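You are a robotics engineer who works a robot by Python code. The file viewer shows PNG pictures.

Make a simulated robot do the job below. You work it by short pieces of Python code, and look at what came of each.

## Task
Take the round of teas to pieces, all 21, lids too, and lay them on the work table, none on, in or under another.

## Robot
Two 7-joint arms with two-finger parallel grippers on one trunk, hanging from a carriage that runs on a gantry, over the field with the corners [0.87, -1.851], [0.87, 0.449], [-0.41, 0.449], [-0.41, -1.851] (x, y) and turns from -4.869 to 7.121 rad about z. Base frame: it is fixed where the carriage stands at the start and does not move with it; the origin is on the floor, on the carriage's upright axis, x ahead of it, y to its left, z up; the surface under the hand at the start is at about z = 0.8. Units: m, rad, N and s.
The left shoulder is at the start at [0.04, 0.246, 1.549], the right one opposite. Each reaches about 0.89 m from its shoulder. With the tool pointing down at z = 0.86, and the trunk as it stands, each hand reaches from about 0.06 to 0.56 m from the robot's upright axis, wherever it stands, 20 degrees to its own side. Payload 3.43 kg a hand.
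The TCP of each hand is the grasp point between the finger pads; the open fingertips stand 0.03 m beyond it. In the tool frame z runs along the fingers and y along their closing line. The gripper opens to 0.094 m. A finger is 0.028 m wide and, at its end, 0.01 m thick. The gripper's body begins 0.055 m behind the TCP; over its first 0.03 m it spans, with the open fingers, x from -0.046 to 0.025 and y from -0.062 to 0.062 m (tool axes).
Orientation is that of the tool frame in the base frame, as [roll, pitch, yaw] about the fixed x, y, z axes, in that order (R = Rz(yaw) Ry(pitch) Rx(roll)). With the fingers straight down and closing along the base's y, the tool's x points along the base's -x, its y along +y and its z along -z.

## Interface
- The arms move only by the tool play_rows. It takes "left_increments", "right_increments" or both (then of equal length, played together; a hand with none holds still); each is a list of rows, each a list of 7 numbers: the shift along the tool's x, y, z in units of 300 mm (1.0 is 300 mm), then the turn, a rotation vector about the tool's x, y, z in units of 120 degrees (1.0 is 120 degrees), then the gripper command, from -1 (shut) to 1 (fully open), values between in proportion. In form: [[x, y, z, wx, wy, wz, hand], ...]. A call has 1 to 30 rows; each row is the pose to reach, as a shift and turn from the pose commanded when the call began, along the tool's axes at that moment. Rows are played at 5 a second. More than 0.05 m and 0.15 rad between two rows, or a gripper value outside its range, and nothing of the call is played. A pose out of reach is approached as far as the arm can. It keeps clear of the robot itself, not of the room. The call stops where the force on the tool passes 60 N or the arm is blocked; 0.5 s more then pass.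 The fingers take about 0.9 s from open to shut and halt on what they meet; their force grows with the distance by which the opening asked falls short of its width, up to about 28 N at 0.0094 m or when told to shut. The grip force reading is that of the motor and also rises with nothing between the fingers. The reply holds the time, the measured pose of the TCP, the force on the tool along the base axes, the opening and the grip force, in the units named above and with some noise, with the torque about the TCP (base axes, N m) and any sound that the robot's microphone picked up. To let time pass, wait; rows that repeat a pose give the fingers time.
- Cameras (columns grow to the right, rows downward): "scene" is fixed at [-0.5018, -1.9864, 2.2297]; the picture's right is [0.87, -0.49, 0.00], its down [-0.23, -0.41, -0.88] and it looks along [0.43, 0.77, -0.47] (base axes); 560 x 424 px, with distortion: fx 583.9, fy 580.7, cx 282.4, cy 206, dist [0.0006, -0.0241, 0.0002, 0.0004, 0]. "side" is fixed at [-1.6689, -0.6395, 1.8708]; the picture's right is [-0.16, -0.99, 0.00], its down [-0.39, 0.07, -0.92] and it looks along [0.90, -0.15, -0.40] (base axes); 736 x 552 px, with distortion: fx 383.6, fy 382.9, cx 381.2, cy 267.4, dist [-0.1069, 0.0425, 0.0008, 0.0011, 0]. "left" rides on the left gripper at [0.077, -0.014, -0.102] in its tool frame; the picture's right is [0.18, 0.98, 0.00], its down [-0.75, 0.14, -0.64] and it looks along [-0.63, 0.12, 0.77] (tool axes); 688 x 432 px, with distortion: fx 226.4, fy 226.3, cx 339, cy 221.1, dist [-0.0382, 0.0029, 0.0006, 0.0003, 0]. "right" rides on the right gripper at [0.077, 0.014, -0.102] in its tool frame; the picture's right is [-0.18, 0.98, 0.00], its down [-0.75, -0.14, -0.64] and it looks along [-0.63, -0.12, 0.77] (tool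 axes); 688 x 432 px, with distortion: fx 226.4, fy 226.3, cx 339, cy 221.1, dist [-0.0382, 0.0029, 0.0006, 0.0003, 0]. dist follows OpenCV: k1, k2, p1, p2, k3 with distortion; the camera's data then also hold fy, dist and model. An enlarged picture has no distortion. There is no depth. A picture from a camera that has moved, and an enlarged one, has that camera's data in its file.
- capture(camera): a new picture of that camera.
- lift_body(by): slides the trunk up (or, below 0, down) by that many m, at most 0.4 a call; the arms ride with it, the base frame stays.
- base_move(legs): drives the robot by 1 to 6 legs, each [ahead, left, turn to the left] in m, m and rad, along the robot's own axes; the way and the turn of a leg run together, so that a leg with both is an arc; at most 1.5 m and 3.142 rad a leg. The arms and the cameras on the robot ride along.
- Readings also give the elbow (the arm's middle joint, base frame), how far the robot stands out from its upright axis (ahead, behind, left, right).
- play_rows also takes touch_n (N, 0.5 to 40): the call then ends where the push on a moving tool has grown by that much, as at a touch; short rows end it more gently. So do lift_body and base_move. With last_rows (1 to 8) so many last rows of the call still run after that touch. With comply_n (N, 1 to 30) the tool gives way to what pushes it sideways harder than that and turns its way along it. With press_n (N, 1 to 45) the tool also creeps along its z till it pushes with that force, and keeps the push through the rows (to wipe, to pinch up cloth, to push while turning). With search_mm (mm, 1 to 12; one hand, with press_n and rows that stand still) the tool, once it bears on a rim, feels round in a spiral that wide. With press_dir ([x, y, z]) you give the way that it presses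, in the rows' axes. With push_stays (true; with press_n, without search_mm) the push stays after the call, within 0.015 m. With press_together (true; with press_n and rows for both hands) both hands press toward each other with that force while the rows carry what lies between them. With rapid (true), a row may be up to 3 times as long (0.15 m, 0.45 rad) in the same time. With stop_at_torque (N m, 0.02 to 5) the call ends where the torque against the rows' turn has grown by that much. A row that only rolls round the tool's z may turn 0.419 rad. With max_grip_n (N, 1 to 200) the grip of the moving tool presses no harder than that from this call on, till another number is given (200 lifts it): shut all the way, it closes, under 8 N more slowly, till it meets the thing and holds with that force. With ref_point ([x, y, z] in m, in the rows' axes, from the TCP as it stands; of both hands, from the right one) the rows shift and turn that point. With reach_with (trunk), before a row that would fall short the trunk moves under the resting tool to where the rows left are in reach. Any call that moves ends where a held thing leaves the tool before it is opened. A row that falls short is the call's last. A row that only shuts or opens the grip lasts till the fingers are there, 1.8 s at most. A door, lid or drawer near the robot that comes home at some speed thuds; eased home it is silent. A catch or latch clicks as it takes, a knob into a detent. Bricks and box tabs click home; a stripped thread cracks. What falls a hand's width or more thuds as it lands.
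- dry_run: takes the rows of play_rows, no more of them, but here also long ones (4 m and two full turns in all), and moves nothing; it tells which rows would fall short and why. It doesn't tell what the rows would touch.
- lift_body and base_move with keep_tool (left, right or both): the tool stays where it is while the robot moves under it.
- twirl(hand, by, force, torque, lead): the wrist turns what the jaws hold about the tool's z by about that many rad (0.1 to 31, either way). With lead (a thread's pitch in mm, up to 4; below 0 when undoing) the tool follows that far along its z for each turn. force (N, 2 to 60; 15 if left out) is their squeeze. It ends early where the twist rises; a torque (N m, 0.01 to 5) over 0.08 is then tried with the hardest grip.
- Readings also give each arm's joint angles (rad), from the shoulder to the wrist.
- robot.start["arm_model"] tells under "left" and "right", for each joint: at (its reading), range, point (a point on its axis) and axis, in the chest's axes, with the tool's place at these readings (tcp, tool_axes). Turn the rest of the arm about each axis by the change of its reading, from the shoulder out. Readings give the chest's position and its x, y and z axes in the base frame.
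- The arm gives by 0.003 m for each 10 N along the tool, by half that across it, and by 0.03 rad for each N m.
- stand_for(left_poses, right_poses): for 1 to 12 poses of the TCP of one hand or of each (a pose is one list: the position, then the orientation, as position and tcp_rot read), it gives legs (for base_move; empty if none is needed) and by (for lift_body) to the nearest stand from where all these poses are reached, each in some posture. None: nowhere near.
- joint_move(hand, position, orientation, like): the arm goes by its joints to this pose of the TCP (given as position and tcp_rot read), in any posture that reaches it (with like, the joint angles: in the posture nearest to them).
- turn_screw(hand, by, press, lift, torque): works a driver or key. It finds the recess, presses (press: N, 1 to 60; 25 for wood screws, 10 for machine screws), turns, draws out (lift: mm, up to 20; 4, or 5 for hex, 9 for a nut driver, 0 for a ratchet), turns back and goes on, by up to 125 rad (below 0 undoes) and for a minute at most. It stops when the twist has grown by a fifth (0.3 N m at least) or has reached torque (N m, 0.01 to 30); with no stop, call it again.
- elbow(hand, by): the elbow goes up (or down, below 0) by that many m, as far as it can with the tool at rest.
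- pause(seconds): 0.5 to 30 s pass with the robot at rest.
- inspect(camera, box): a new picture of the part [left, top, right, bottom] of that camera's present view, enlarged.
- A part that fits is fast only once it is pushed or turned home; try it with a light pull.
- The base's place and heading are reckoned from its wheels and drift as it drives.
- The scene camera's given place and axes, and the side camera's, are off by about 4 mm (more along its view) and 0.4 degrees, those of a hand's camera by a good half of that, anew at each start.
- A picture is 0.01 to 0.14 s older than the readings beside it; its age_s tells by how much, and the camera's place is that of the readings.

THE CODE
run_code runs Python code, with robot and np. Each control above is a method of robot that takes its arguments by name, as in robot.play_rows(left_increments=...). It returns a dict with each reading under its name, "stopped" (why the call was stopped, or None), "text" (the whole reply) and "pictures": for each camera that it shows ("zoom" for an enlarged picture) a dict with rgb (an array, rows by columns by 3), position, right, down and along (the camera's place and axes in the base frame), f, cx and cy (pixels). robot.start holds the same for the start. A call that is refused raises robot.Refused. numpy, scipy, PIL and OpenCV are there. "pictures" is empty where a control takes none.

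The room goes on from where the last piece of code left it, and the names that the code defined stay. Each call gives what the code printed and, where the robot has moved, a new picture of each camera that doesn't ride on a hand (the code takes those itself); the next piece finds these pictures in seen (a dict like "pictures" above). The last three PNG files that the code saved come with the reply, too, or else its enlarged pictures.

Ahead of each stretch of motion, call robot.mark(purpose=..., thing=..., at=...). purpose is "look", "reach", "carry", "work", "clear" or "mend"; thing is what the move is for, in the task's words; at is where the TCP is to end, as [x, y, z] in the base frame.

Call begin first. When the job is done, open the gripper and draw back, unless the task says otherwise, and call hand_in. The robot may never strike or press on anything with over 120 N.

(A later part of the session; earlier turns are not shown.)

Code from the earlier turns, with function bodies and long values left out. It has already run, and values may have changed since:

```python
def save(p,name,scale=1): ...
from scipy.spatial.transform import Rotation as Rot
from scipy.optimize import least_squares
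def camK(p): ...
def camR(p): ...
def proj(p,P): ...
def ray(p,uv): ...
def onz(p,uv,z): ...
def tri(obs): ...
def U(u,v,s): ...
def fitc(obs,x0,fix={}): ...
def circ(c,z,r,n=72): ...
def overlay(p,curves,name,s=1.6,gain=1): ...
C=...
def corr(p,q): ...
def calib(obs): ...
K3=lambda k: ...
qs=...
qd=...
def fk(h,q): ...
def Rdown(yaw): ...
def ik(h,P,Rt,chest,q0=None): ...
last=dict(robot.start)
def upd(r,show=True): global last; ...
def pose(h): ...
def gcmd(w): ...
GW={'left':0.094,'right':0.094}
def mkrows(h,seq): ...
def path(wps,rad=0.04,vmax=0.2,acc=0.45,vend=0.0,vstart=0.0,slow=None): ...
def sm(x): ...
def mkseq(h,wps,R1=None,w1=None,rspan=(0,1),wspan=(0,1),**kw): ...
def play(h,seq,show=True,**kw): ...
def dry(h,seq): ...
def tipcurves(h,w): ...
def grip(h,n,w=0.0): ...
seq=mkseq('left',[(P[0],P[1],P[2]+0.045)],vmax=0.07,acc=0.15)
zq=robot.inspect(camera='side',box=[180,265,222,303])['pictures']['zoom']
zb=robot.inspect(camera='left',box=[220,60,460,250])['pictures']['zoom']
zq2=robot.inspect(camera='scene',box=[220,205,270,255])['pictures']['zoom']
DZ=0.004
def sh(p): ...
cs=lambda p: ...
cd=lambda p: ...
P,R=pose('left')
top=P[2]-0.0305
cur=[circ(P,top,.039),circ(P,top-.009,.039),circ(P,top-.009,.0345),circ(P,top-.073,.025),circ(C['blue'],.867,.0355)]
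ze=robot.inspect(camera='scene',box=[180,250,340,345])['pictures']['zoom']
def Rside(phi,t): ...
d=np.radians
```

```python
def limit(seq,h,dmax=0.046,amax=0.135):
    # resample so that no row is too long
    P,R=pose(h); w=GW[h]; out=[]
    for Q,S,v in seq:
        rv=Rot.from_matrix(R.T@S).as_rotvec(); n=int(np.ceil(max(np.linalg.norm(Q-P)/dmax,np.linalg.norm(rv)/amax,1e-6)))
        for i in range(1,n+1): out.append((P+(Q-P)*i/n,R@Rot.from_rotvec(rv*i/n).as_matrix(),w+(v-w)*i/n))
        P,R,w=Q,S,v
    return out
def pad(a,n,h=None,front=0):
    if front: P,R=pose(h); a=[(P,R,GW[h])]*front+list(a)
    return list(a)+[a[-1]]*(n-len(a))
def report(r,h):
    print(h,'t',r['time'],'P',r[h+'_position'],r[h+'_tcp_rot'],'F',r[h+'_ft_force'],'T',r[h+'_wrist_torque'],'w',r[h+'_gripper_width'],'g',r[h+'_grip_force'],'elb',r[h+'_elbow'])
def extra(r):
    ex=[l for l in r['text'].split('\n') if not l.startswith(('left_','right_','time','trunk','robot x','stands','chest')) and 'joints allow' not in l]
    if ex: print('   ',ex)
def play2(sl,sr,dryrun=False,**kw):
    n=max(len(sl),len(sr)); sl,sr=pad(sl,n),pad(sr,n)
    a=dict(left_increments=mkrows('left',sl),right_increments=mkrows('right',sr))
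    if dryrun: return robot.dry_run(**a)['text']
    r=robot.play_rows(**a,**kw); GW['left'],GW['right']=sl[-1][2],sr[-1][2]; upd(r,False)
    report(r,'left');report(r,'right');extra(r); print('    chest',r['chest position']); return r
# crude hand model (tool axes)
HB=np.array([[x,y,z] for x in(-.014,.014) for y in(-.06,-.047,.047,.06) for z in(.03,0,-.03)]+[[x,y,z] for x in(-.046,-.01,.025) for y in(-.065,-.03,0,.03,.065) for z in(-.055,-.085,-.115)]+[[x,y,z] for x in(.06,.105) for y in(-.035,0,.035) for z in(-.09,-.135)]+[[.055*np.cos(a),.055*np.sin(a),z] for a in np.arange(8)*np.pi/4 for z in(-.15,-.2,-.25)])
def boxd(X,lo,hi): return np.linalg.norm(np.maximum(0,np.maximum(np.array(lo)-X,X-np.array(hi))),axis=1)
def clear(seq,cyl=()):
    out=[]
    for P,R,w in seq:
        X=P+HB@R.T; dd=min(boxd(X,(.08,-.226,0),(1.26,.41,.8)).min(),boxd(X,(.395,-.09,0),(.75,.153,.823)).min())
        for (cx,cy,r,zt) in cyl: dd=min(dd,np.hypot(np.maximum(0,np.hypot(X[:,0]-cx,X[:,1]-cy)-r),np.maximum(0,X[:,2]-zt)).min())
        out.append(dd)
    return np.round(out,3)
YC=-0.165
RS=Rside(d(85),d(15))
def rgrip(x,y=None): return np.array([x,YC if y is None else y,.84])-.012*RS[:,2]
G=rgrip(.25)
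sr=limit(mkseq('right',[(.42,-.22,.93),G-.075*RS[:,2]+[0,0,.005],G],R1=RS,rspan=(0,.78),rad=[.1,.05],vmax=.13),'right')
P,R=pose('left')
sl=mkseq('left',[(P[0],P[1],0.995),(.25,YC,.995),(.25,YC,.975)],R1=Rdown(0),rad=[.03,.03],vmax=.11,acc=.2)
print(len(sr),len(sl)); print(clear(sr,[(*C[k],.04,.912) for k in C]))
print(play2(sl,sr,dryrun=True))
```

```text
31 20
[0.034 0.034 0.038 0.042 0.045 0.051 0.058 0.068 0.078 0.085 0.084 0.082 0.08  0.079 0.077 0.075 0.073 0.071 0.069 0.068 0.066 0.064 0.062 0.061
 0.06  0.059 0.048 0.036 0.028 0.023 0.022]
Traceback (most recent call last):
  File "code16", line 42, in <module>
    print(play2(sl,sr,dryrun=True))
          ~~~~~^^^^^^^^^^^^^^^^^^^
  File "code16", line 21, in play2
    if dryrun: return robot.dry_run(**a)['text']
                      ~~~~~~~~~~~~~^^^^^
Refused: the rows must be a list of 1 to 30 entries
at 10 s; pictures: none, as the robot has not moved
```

```python
sr=limit(mkseq('right',[(.42,-.22,.93),G-.075*RS[:,2]+[0,0,.005],G],R1=RS,rspan=(0,.86),rad=[.1,.05],vmax=.145),'right',amax=.148)
print(len(sr),len(sl)); print(clear(sr,[(*C[k],.04,.912) for k in C]))
sl=mkseq('left',[(P[0],P[1],0.995),(.25,YC,.995),(.25,YC,.975)],R1=Rdown(0),rad=[.03,.03],vmax=.10,acc=.2)
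print(len(sl),play2(sl,sr,dryrun=True))
```

```text
28 20
[0.034 0.034 0.04  0.044 0.049 0.057 0.066 0.078 0.086 0.084 0.081 0.079 0.077 0.075 0.072 0.07  0.067 0.064 0.061 0.058 0.056 0.053 0.05  0.048
 0.038 0.029 0.024 0.022]
22 left hand would fall short: row 16, 17, 18, 19, 20, 21, 22, 23, 24, 25, 26, 27, 28 (row 16: the arm would meet the other arm; short by 0.011 m and 0.0 rad; the last pose is in reach with the trunk moved by -0.3 m; with reach_with the robot looks for a place from which the rows are in reach)
at 10 s; pictures: scene, side
```

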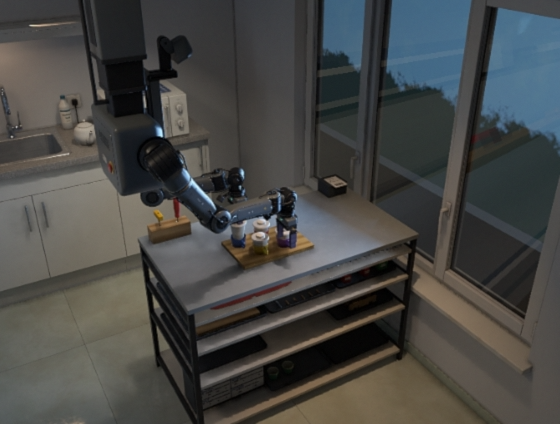

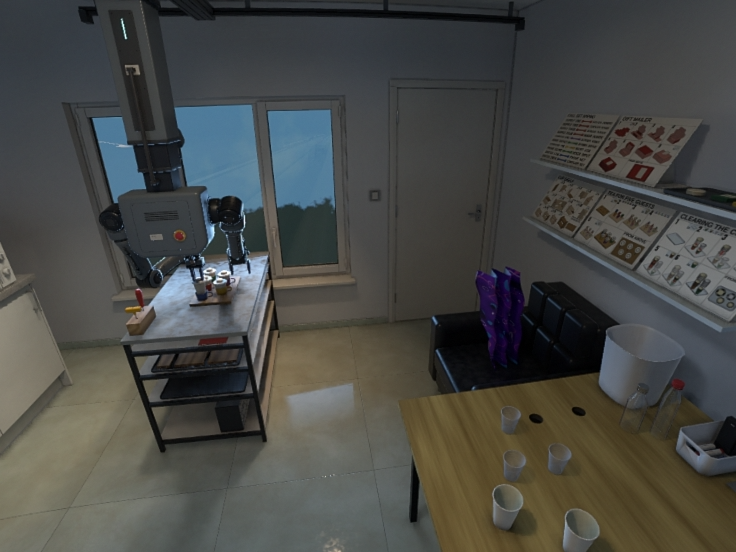

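```python
robot.mark(purpose='reach',thing='cup of the blue tea, to hold it from the side',at=[float(v) for v in G])
r=play('right',sr); print(r['right_joint angles'])
P,R=pose('left')
sl=mkseq('left',[(P[0],P[1],0.995),(.25,YC,.995),(.25,YC,.92)],R1=Rdown(0),rad=[.03,.05],vmax=.18,acc=.3)
print(len(sl),dry('left',sl))
zq2=robot.inspect(camera='scene',box=[170,200,300,320])['pictures']['zoom']; save(zq2,'z1.png',1.6)
zq=robot.inspect(camera='side',box=[170,250,290,345])['pictures']['zoom']; save(zq,'z2.png',1.4)
save(robot.capture(camera='right')['pictures']['right'],'z3.png',1.5)
```

```text
right t 17.9 stop None P [0.248, -0.178, 0.8423] [3.132, 1.311, -1.664] F [0.0, -0.6, 0.0] w 0.0936 g 0.0 elb [0.0665, -0.4421, 1.1685] chest z 1.4485
    ["right joints allow a turn about the tool's z of: [3.665, -4.014]"]
[0.01, 0.672, -0.745, 1.121, -0.956, 0.714, -0.33]
16 left hand would fall short: row 12, 13, 14, 15, 16 (row 12: the arm would meet the robot's body; short by 0.028 m and 0.0 rad; another posture of the arm reaches the last pose; with reach_with the robot looks for a place from which the rows are in reach)
at 18 s; pictures: scene, side, z1.png, z2.png, z3.png
```

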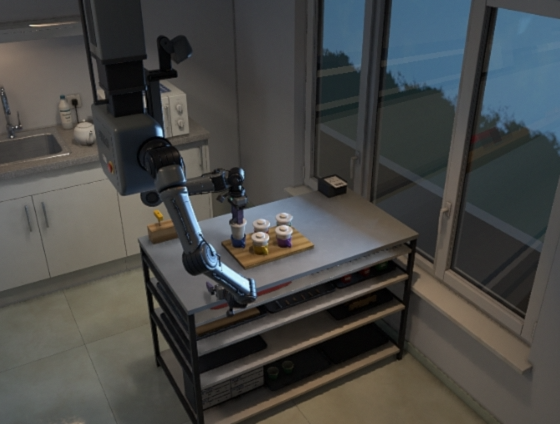

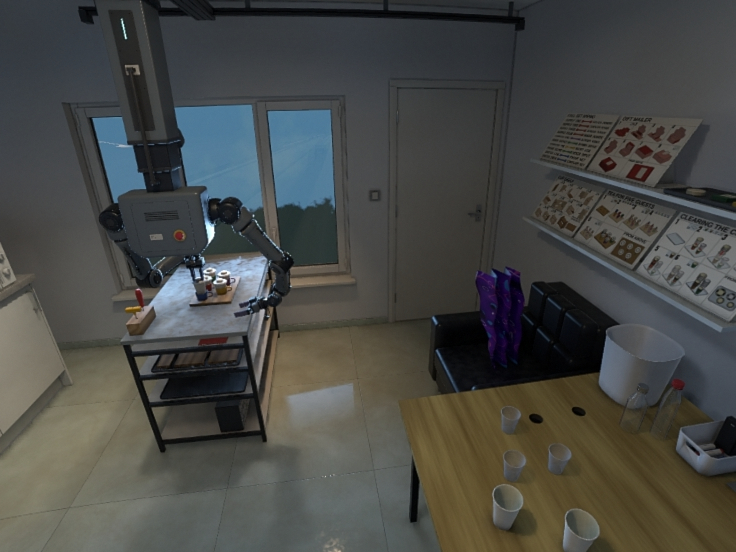

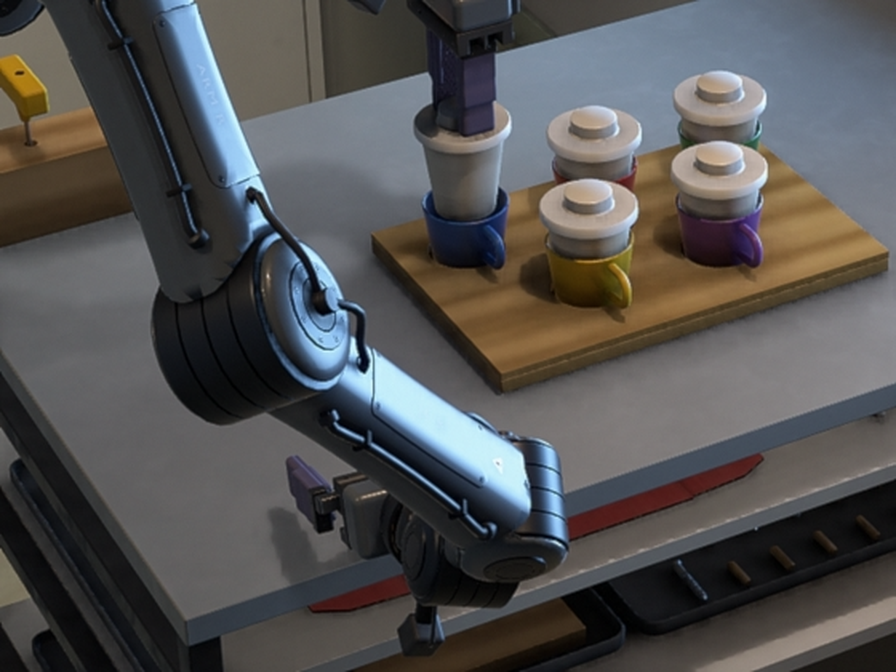

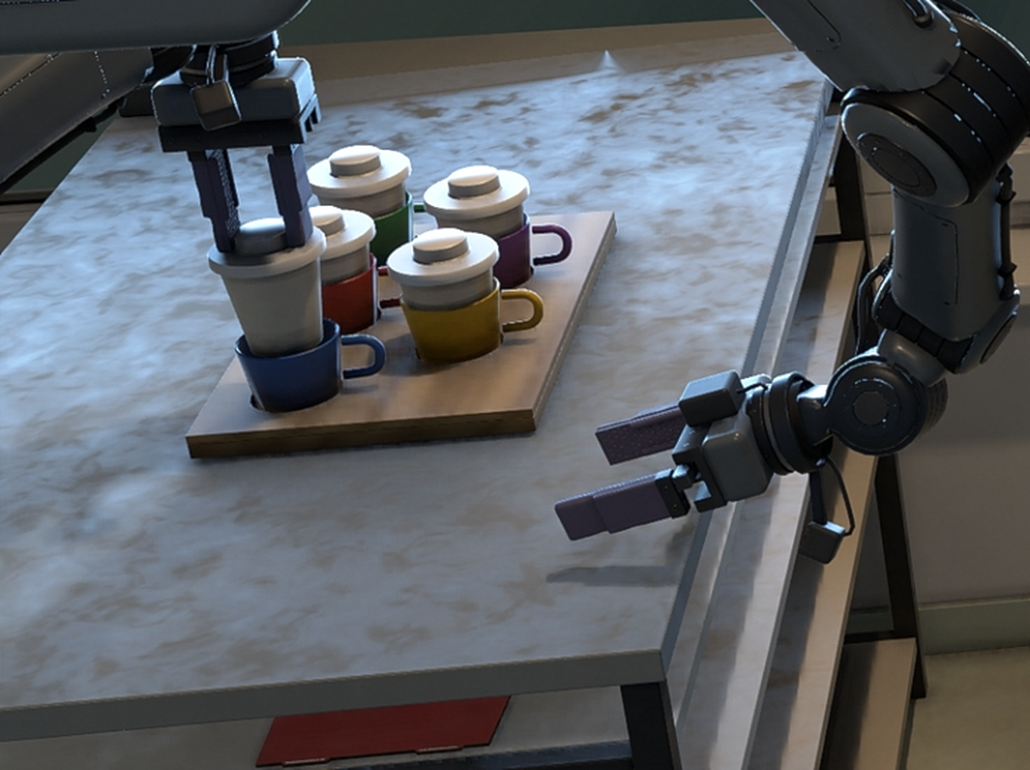

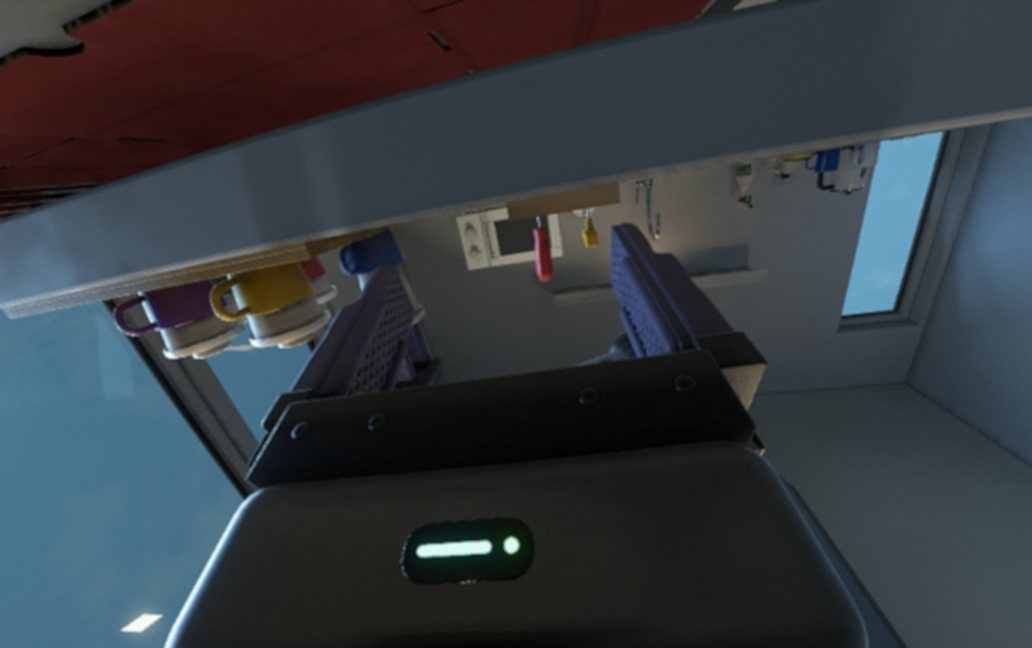

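```python
print(last['left_joint angles'])
P,R=pose('left')
for yaw in (0,-45,-90):
  for wps in ([(P[0],P[1],0.995),(.25,YC,.975),(.25,YC,.91)],[(P[0],P[1],0.995),(.37,-.03,.98),(.25,-.09,.93),(.25,YC,.92),(.25,YC,.91)]):
    sl=limit(mkseq('left',wps,R1=Rdown(d(yaw)),rspan=(.05,.8),rad=.04,vmax=.15,acc=.3),'left',amax=.148)
    print(yaw,len(sl),dry('left',sl[:30]))
```

```text
[0.14, -0.087, -0.278, 1.618, -0.222, -1.78, 0.504]
0 17 left hand would fall short: row 13, 14, 15, 16, 17 (row 13: the arm would meet the robot's body; short by 0.019 m and 0.0 rad; another posture of the arm reaches the last pose; with reach_with the robot looks for a place from which the rows are in reach)
0 16 left hand would fall short: row 14, 15, 16 (row 14: the arm would meet the robot's body; short by 0.003 m and 0.0 rad; another posture of the arm reaches the last pose; with reach_with the robot looks for a place from which the rows are in reach)
-45 17 left hand would fall short: row 13, 14, 15, 16, 17 (row 13: the arm would meet the robot's body; short by 0.019 m and 0.0 rad; another posture of the arm reaches the last pose; with reach_with the robot looks for a place from which the rows are in reach)
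-45 16 left hand would fall short: row 14, 15, 16 (row 14: the arm would meet the robot's body; short by 0.008 m and 0.0 rad; another posture of the arm reaches the last pose; with reach_with the robot looks for a place from which the rows are in reach)
-90 26 left hand would fall short: row 9, 10, 11, 12, 13, 14, 15, 16, 17, 18, 19, 20, 21, 22, 23, 24, 25, 26 (row 9: the arm would meet the robot's body; short by 0.005 m and 0.035 rad; another posture of the arm reaches the last pose; with reach_with the robot looks for a place from which the rows are in reach)
-90 25 left hand would fall short: row 12, 13, 14, 15, 16, 17, 18, 19, 20, 22, 23, 24, 25 (row 12: the arm would meet the robot's body; short by 0.01 m and 0.052 rad; another posture of the arm reaches the last pose; with reach_with the robot looks for a place from which the rows are in reach)
at 18 s; pictures: scene, side
```

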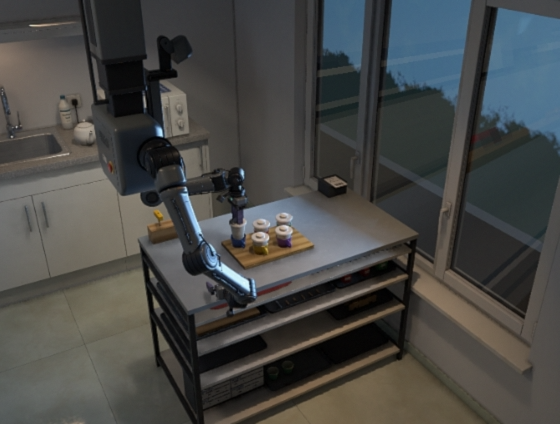

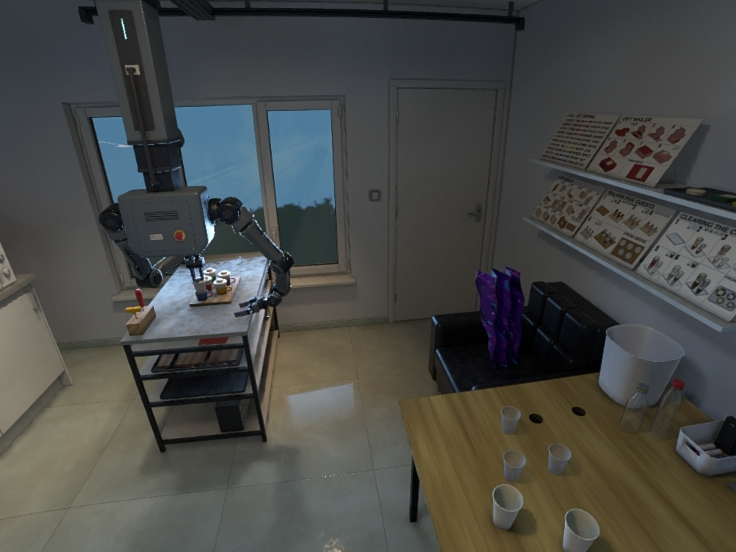

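```python
P,R=pose('left')
for x in (.28,.30,.33,.36,.40):
    sl=limit(mkseq('left',[(P[0],P[1],0.995),(.38,-.01,.99),(x,YC+.005,.97),(x,YC+.005,.91)],R1=Rdown(0),rad=.04,vmax=.15,acc=.3),'left',amax=.148)
    sr=mkseq('right',[rgrip(x,YC+.005)],R1=RS,vmax=.1)
    print(x,len(sl),dry('left',sl[:30]),'|',dry('right',sr))
```

```text
0.28 16 left hand would fall short: row 12, 13, 14, 15, 16 (row 12: the arm would meet the robot's body; short by 0.028 m and 0.0 rad; another posture of the arm reaches the last pose; with reach_with the robot looks for a place from which the rows are in reach) | every row is in reach
0.3 16 left hand would fall short: row 11, 12, 13, 14, 15, 16 (row 11: the arm would meet the robot's body; short by 0.019 m and 0.0 rad; another posture of the arm reaches the last pose; with reach_with the robot looks for a place from which the rows are in reach) | every row is in reach
0.33 15 left hand would fall short: row 10, 11, 12, 13, 14, 15 (row 10: the arm would meet the robot's body; short by 0.02 m and 0.0 rad; another posture of the arm reaches the last pose; with reach_with the robot looks for a place from which the rows are in reach) | every row is in reach
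0.36 15 left hand would fall short: row 9, 10, 11, 12, 13, 14, 15 (row 9: the arm would meet the robot's body; short by 0.008 m and 0.0 rad; another posture of the arm reaches the last pose; with reach_with the robot looks for a place from which the rows are in reach) | every row is in reach
0.4 15 left hand would fall short: row 9, 10, 11, 12, 13, 14, 15 (row 9: the arm would meet the robot's body; short by 0.019 m and 0.0 rad; the last pose is in reach with the trunk moved by -0.05 m; with reach_with the robot looks for a place from which the rows are in reach) | every row is in reach
at 18 s; pictures: scene, side
```

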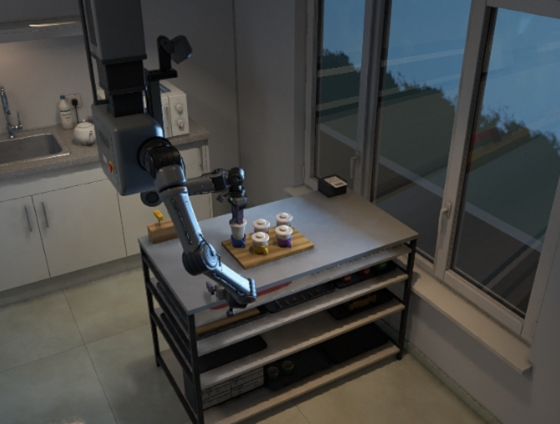

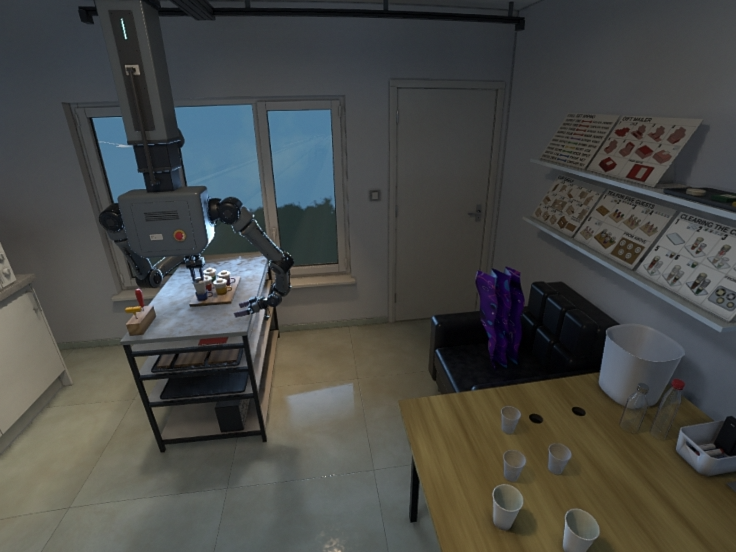

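```python
robot.mark(purpose='carry',thing='lidded cup of the blue tea',at=[0.25,YC,0.91])
r=upd(robot.base_move(legs=[[0.03,-0.12,0]],keep_tool='both')); extra(r); print(r['robot x, y, heading'],r['left_joint angles'],r['right_joint angles'])
P,R=pose('left')
sl=mkseq('left',[(P[0],P[1],0.995),(.25,YC,.99),(.25,YC,.92)],R1=Rdown(0),rad=[.03,.05],vmax=.18,acc=.3)
print(len(sl),dry('left',sl))
zb=robot.inspect(camera='left',box=[220,60,460,250])['pictures']['zoom']; save(zb,'z2.png',1.4)
```

```text
t 21.4 stopped None chest [0.031, -0.1236, 1.4486]
  left [0.4563, 0.0894, 0.9719] [-3.142, 0.0, -3.141] F [-0.4, -0.3, -0.5] w 0.0376 g 9.8 elb [0.1023, 0.1012, 1.1096]
  right [0.2493, -0.1801, 0.842] [3.132, 1.311, -1.664] F [-0.6, -0.9, -0.2] w 0.0936 g 0.1 elb [0.0643, -0.5204, 1.1453]
[0.0335, -0.1247, -0.0] [-0.005, -0.061, 0.01, 1.806, -0.271, -1.808, 0.251] [-0.106, 0.52, -0.724, 1.283, -0.813, 0.475, -0.264]
15 every row is in reach
at 21 s; pictures: scene, side, z2.png
```

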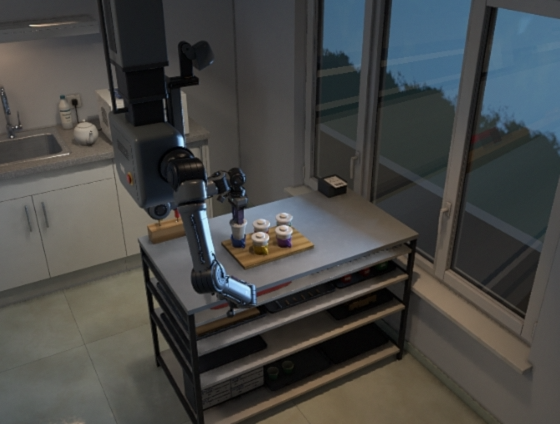

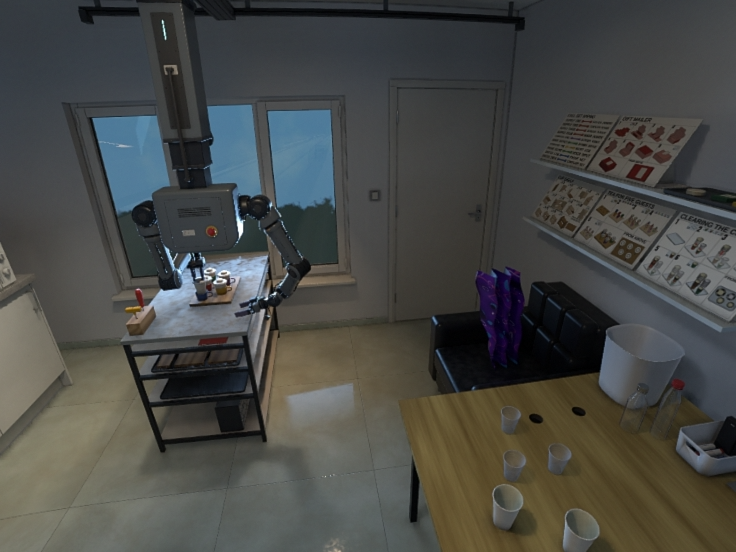

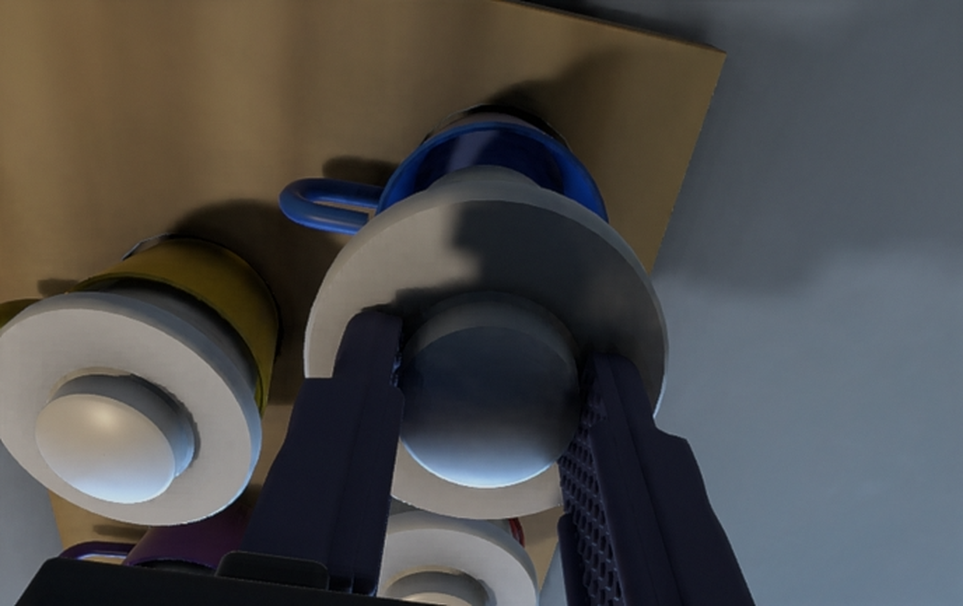

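```python
Pr,Rr=pose('right'); A=Pr+.012*Rr[:,2]; print(A)
P,R=pose('left')
sl=mkseq('left',[(P[0],P[1]+.002,0.998),(A[0],A[1],.992),(A[0],A[1],.918)],R1=Rdown(0),rad=[.025,.045],vmax=.18,acc=.3)
r=play('left',sl)
zq=robot.inspect(camera='side',box=[205,280,270,330])['pictures']['zoom']; save(zq,'z1.png',1.4)
zb=robot.inspect(camera='left',box=[180,40,500,280])['pictures']['zoom']; save(zb,'z2.png',1.4)
zc=robot.inspect(camera='right',box=[200,100,490,290])['pictures']['zoom']; save(zc,'z3.png',1.4)
```

```text
[ 0.2503 -0.1685  0.8389]
left t 25.6 stop None P [0.2505, -0.1684, 0.9192] [-3.142, 0.0, -3.14] F [-0.1, 0.8, 0.4] w 0.0376 g 9.9 elb [0.0484, 0.1217, 1.1087] chest z 1.4485
    ["left joints allow a turn about the tool's z of: [4.887, -2.967]"]
at 26 s; pictures: scene, side, z1.png, z2.png, z3.png
```

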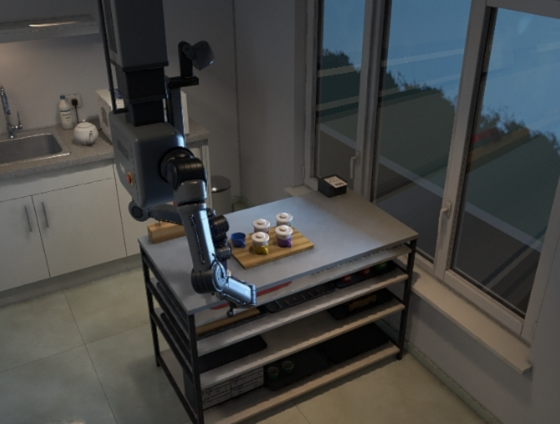

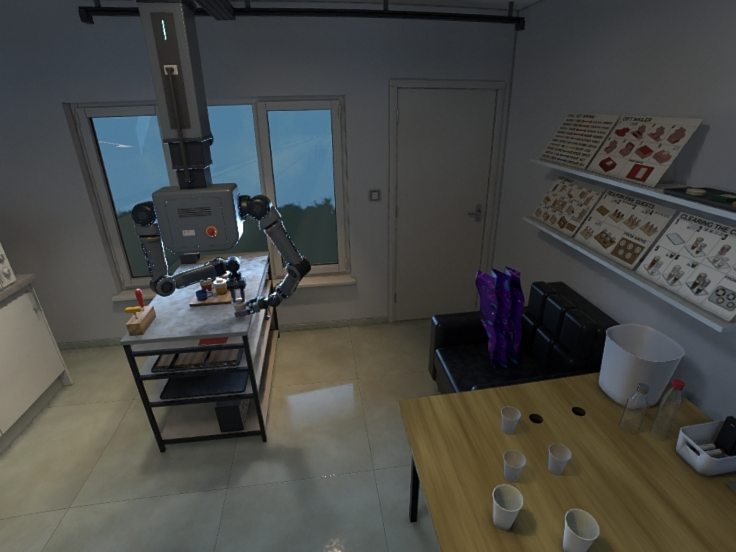

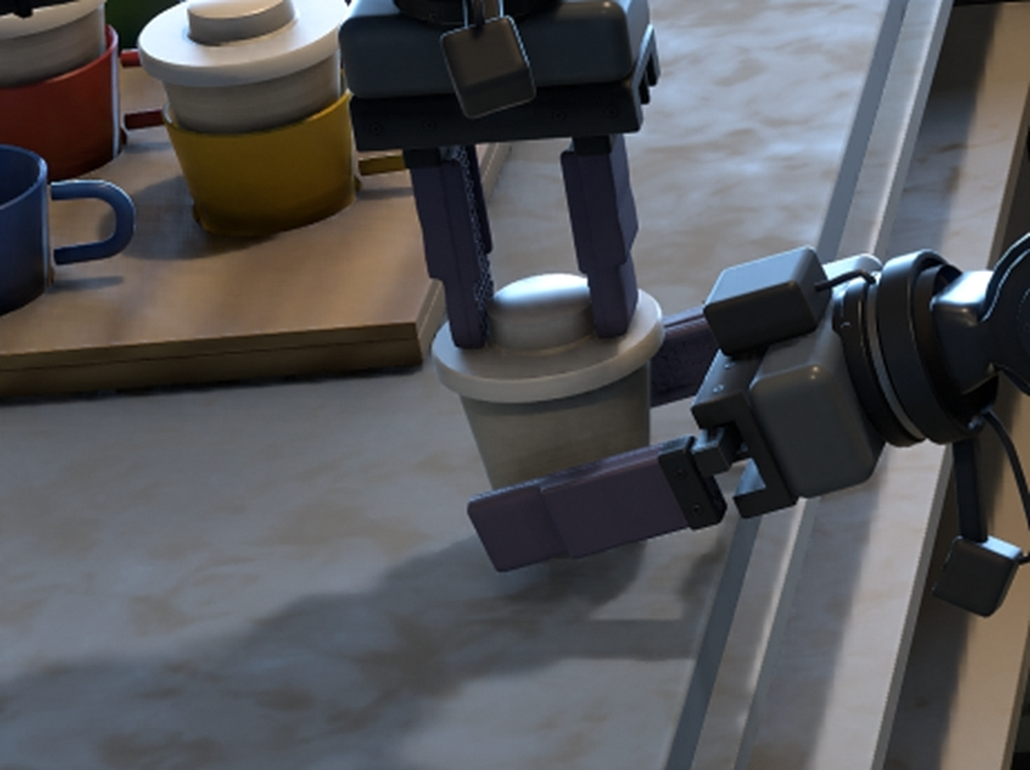

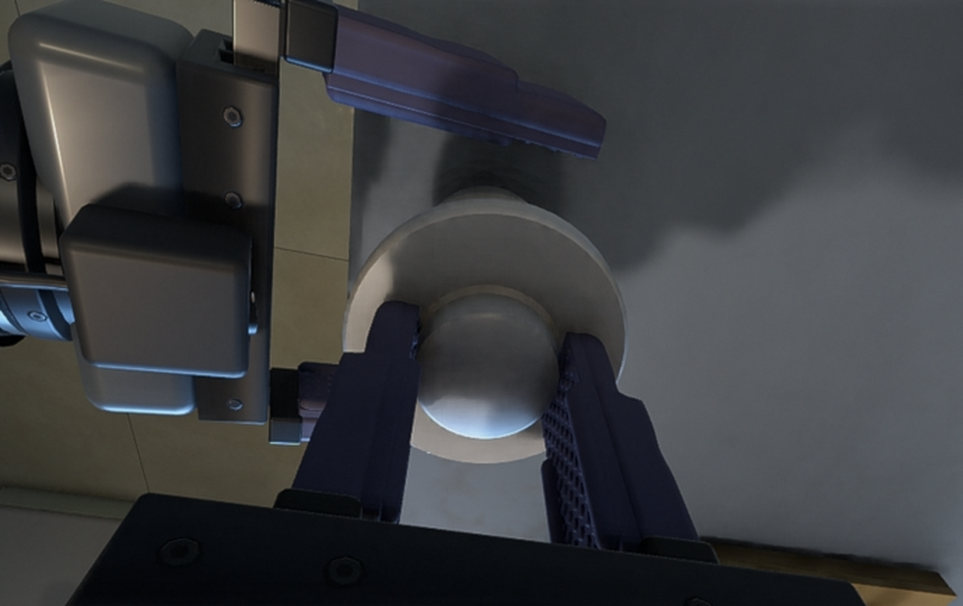

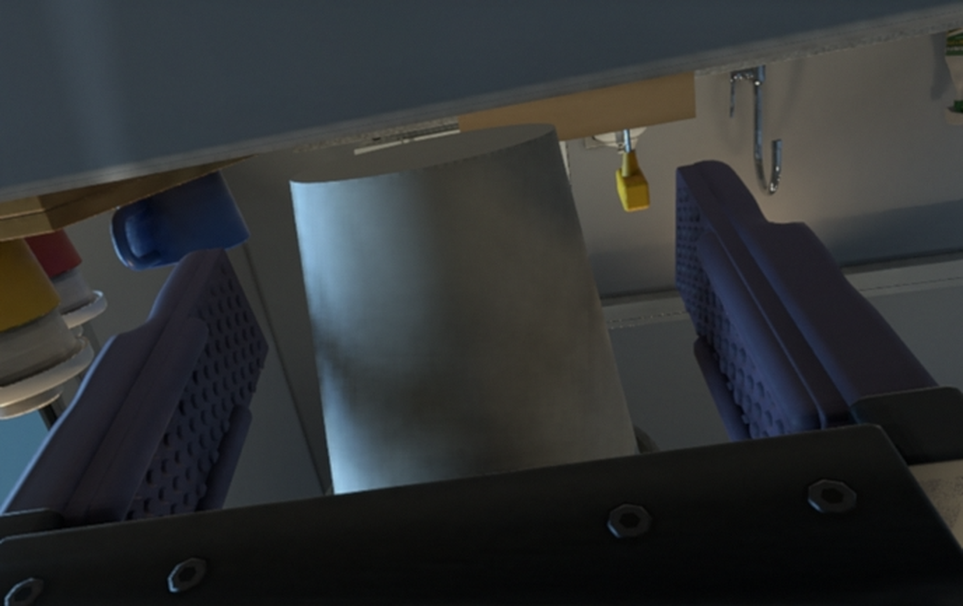

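```python
def toolrays(h,p,pts,s):
    P,R=pose(h); o=R.T@(p['position']-P); v=ray(p,[U(a,b,s) for a,b in pts])@R; return o,v
def at_tz(o,v,z): return o+v*((z-o[2])/v[:,2])[:,None]
o,v=toolrays('right',zc,[(222,249),(268,348),(677,168),(676,290)],1.4); tips=at_tz(o,v,.03); print(tips, tips[:,1].mean())
# cup: fit axis to silhouette
def cupfit(p,pts,s,zb):
    V=ray(p,[U(a,b,s) for a,b in pts]); O=p['position']
    def res(q):
        out=[]
        for v in V:
            t=np.linspace(.05,.25,2001); X=O+v*t[:,None]
            out.append((np.hypot(X[:,0]-q[0],X[:,1]-q[1])-(q[2]+q[3]*(X[:,2]-zb))).min())
        return np.r_[out,(q[1]-pose('left')[0][1])*0.3,(q[3]-.14)*.005]
    o=least_squares(res,[*pose('left')[0][:2],.024,.14]); return o.x,o.fun.std()
q,e=cupfit(zc,[(290,182),(311,325),(333,485),(556,128),(598,290),(636,450)],1.4,.81); print(q,e)
Pr,Rr=pose('right'); print('cup in right tool axes',Rr.T@(np.array([q[0],q[1],.839])-Pr))
```

```text
[[ 0.0146 -0.0499  0.03  ]
 [-0.0121 -0.0497  0.03  ]
 [ 0.0149  0.0447  0.03  ]
 [-0.0135  0.0447  0.03  ]] -0.0025896881113825383
[ 0.2524 -0.1684  0.0243  0.1313] 0.00013642549629515698
cup in right tool axes [-0.0001 -0.0023  0.0119]
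at 26 s; pictures: none, as the robot has not moved
```

```python
P,R=pose('left')
sl=[(np.array([P[0],P[1],P[2]-dz]),R,0.0) for dz in np.arange(.002,.0161,.002)]
r=play('left',sl,touch_n=2.5)
robot.mark(purpose='work',thing='lid of the blue tea: hold the cup and pull the lid off',at=[float(P[0]),float(P[1]),0.95])
r=grip('right',14); report(r,'left'); report(r,'right')
zq=robot.inspect(camera='side',box=[215,290,260,324])['pictures']['zoom']; save(zq,'z1.png',1.4)
zc=robot.inspect(camera='right',box=[200,100,490,290])['pictures']['zoom']; save(zc,'z3.png',1.4)
```

```text
left t 27.3 stop stopped in row 6 (left hand): the force on the tool changed by as much as was asked; the commanded pose now lies on the row's line, as far along as the tool got P [0.2508, -0.167, 0.9096] [-3.14, 0.0, -3.141] F [0.5, 0.7, 0.3] w 0.0376 g 9.7 elb [0.0526, 0.124, 1.1084] chest z 1.4484
    ["left joints allow a turn about the tool's z of: [5.061, -2.967]", "stopped in row 6 (left hand): the force on the tool changed by as much as was asked; the commanded pose now lies on the row's line, as far along as the tool got"]
right t 29.6 stop None P [0.2491, -0.18, 0.8441] [3.138, 1.312, -1.662] F [-0.1, 1.3, 1.9] w 0.0572 g 10.2 elb [0.0598, -0.519, 1.1461] chest z 1.4485
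    ["right joints allow a turn about the tool's z of: [3.665, -3.84]"]
left t 29.6 P [0.2508, -0.167, 0.9096] [-3.14, 0.0, -3.14] F [-0.4, -0.7, 0.2] T [-0.01, 0.02, 0.04] w 0.0376 g 9.8 elb [0.0517, 0.124, 1.1088]
right t 29.6 P [0.2491, -0.18, 0.8441] [3.138, 1.312, -1.662] F [-0.1, 1.3, 1.9] T [-0.01, -0.03, -0.05] w 0.0572 g 10.2 elb [0.0598, -0.519, 1.1461]
at 30 s; pictures: scene, side, z1.png, z3.png
```

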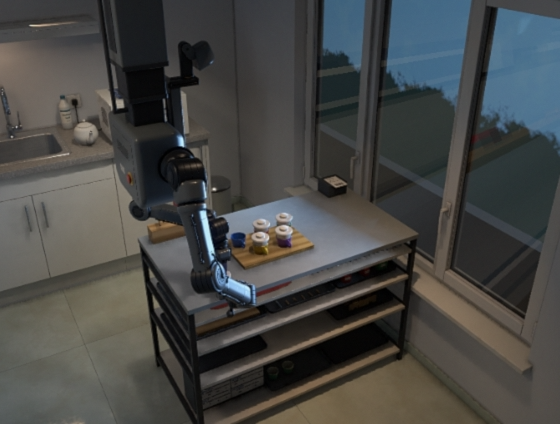

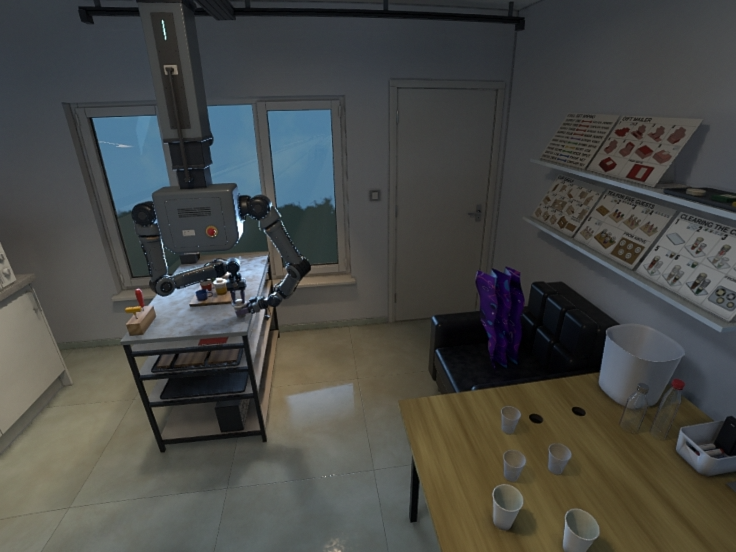

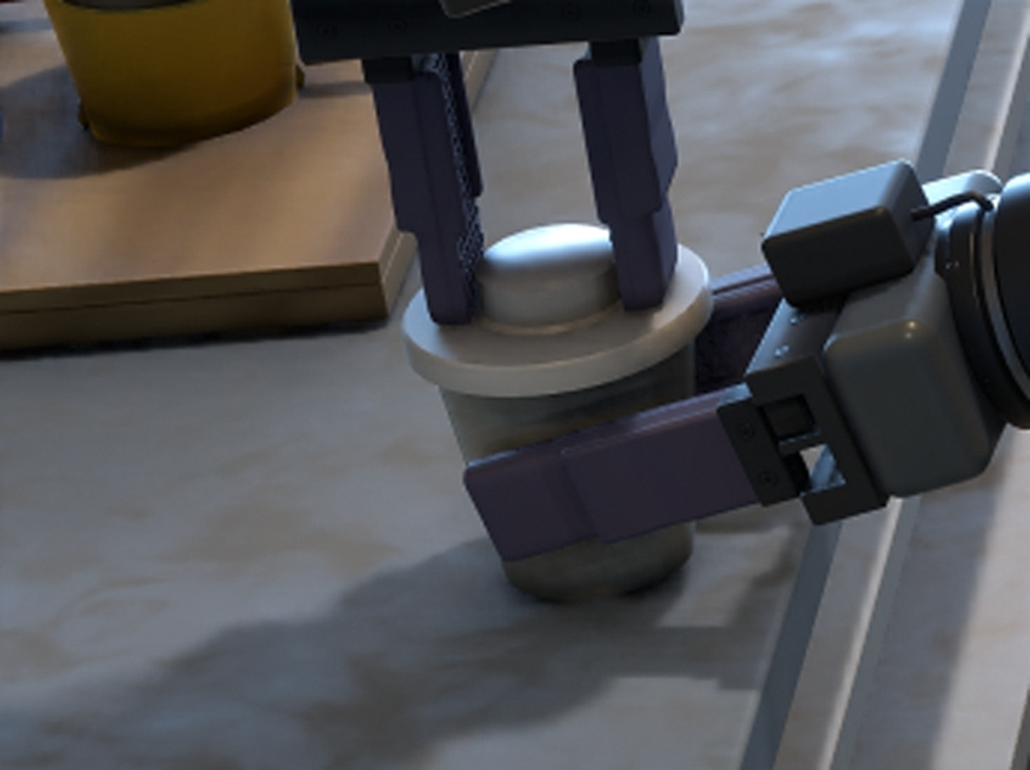

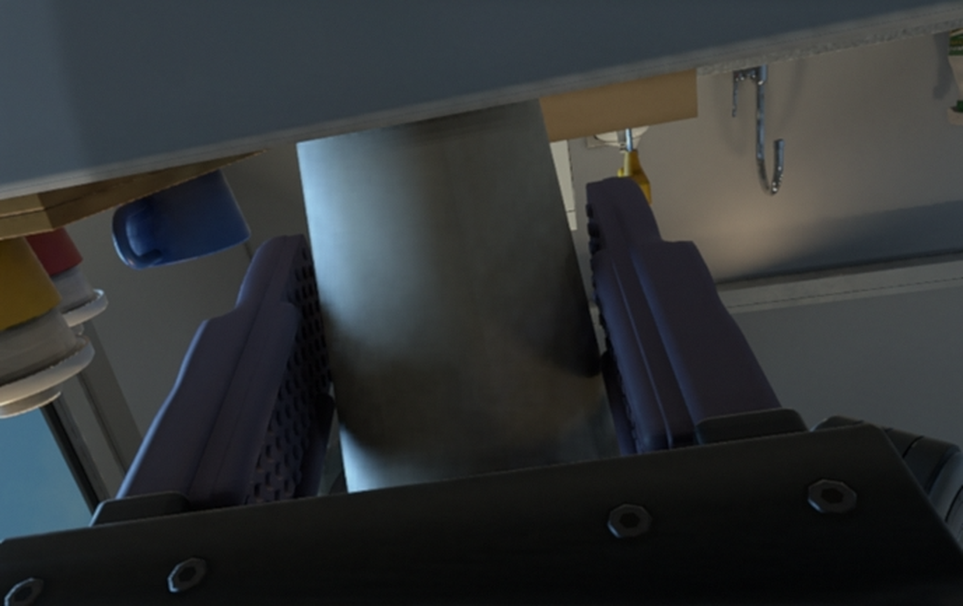

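```python
zc=robot.inspect(camera='right',box=[260,115,410,270])['pictures']['zoom']
Pl,_=pose('left')
cur=[circ((Pl[0]+.002,Pl[1]),z,.0243+.1313*(z-.8)) for z in (.8,.82,.84,.855)]
overlay(zc,cur,'z1.png',1.6,gain=1.8)
zb=robot.inspect(camera='left',box=[250,50,430,230])['pictures']['zoom']; overlay(zb,[],'z2.png',1.5,gain=1.8)
zq=robot.inspect(camera='side',box=[230,299,252,319])['pictures']['zoom']; overlay(zq,[],'z3.png',1.2,gain=1.8)
```

```text
at 30 s; pictures: z1.png, z2.png, z3.png
```

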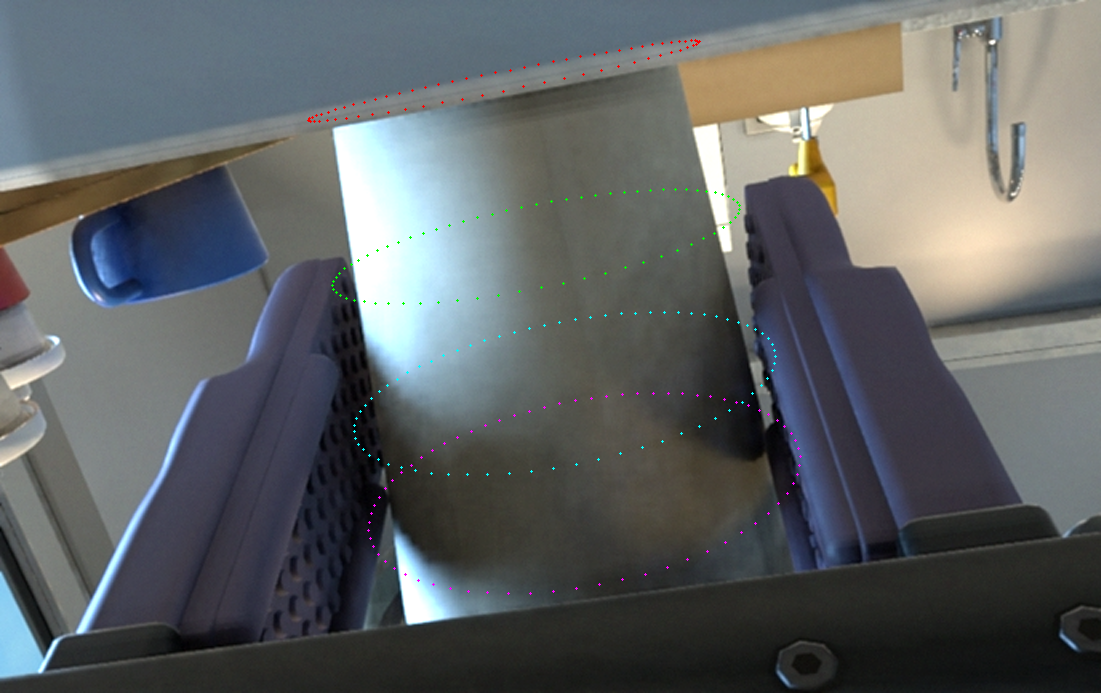

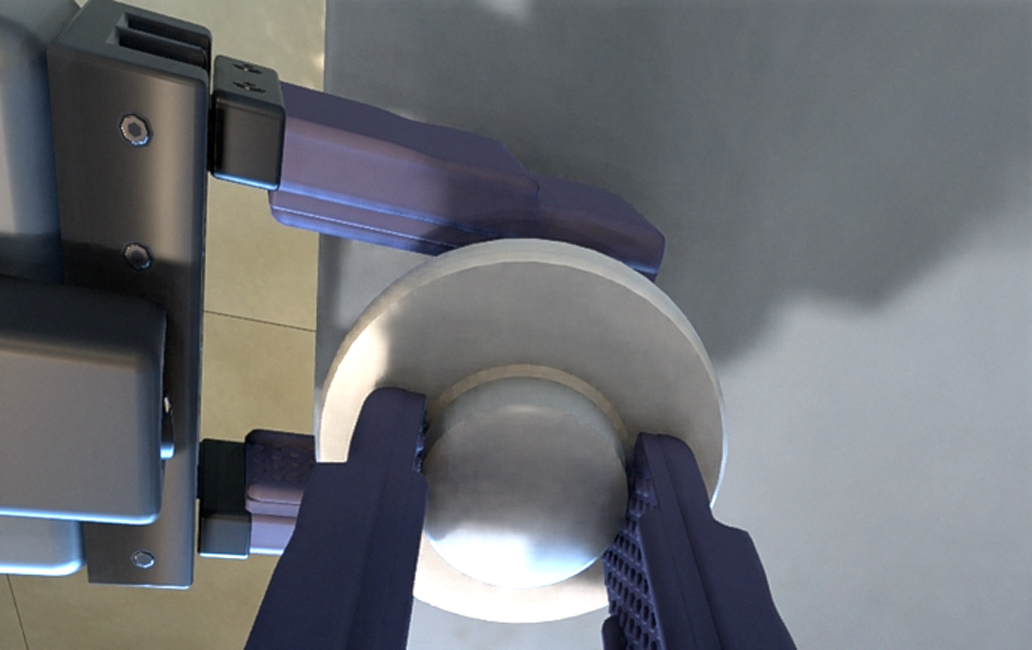

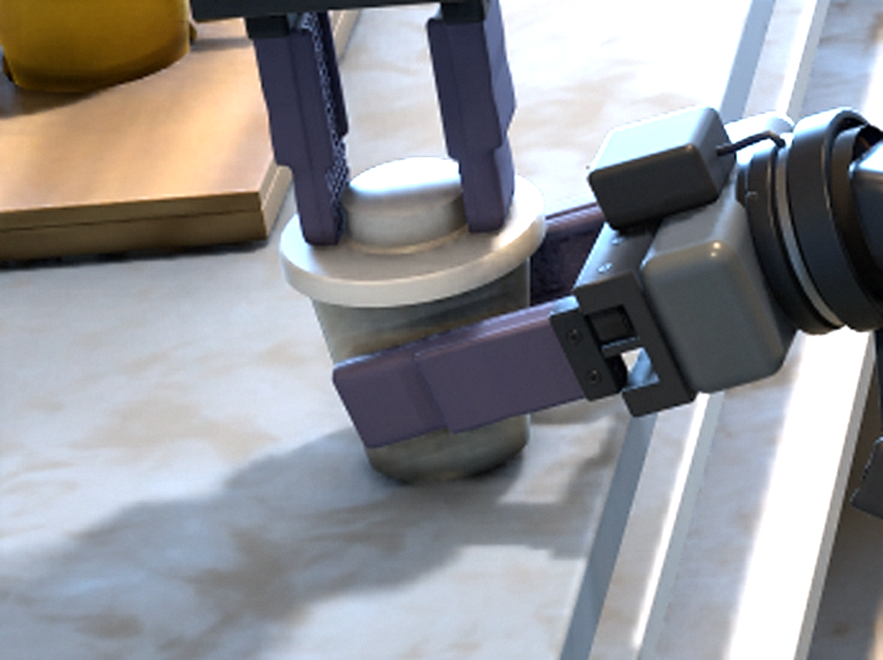

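```python
P,R=pose('left'); Pl0=P.copy()
sl=[(P+[0,0,dz],R,0.0) for dz in (.001,.0025,.004,.005)]
r=play('left',sl,max_grip_n=18); report(r,'left'); report(r,'right')
zq=robot.inspect(camera='side',box=[215,290,260,324])['pictures']['zoom']; save(zq,'z1.png',1.4)
zc=robot.inspect(camera='right',box=[200,100,490,290])['pictures']['zoom']; save(zc,'z3.png',1.4)
```

```text
left t 30.9 stop None P [0.2495, -0.1689, 0.9158] [-3.142, 0.0, -3.14] F [0.7, 0.2, -0.3] w 0.0375 g 16.3 elb [0.0517, 0.1226, 1.1108] chest z 1.4485
    ["left joints allow a turn about the tool's z of: [5.061, -2.967]", 'heard: pop']
left t 30.9 P [0.2495, -0.1689, 0.9158] [-3.142, 0.0, -3.14] F [0.7, 0.2, -0.3] T [-0.01, 0.01, 0.02] w 0.0375 g 16.3 elb [0.0517, 0.1226, 1.1108]
right t 30.9 P [0.249, -0.18, 0.8442] [-3.14, 1.314, -1.658] F [-1.1, -1.3, 3.9] T [-0.03, 0.0, -0.01] w 0.0529 g 12.8 elb [0.0598, -0.519, 1.1461]
at 31 s; pictures: scene, side, z1.png, z3.png
```

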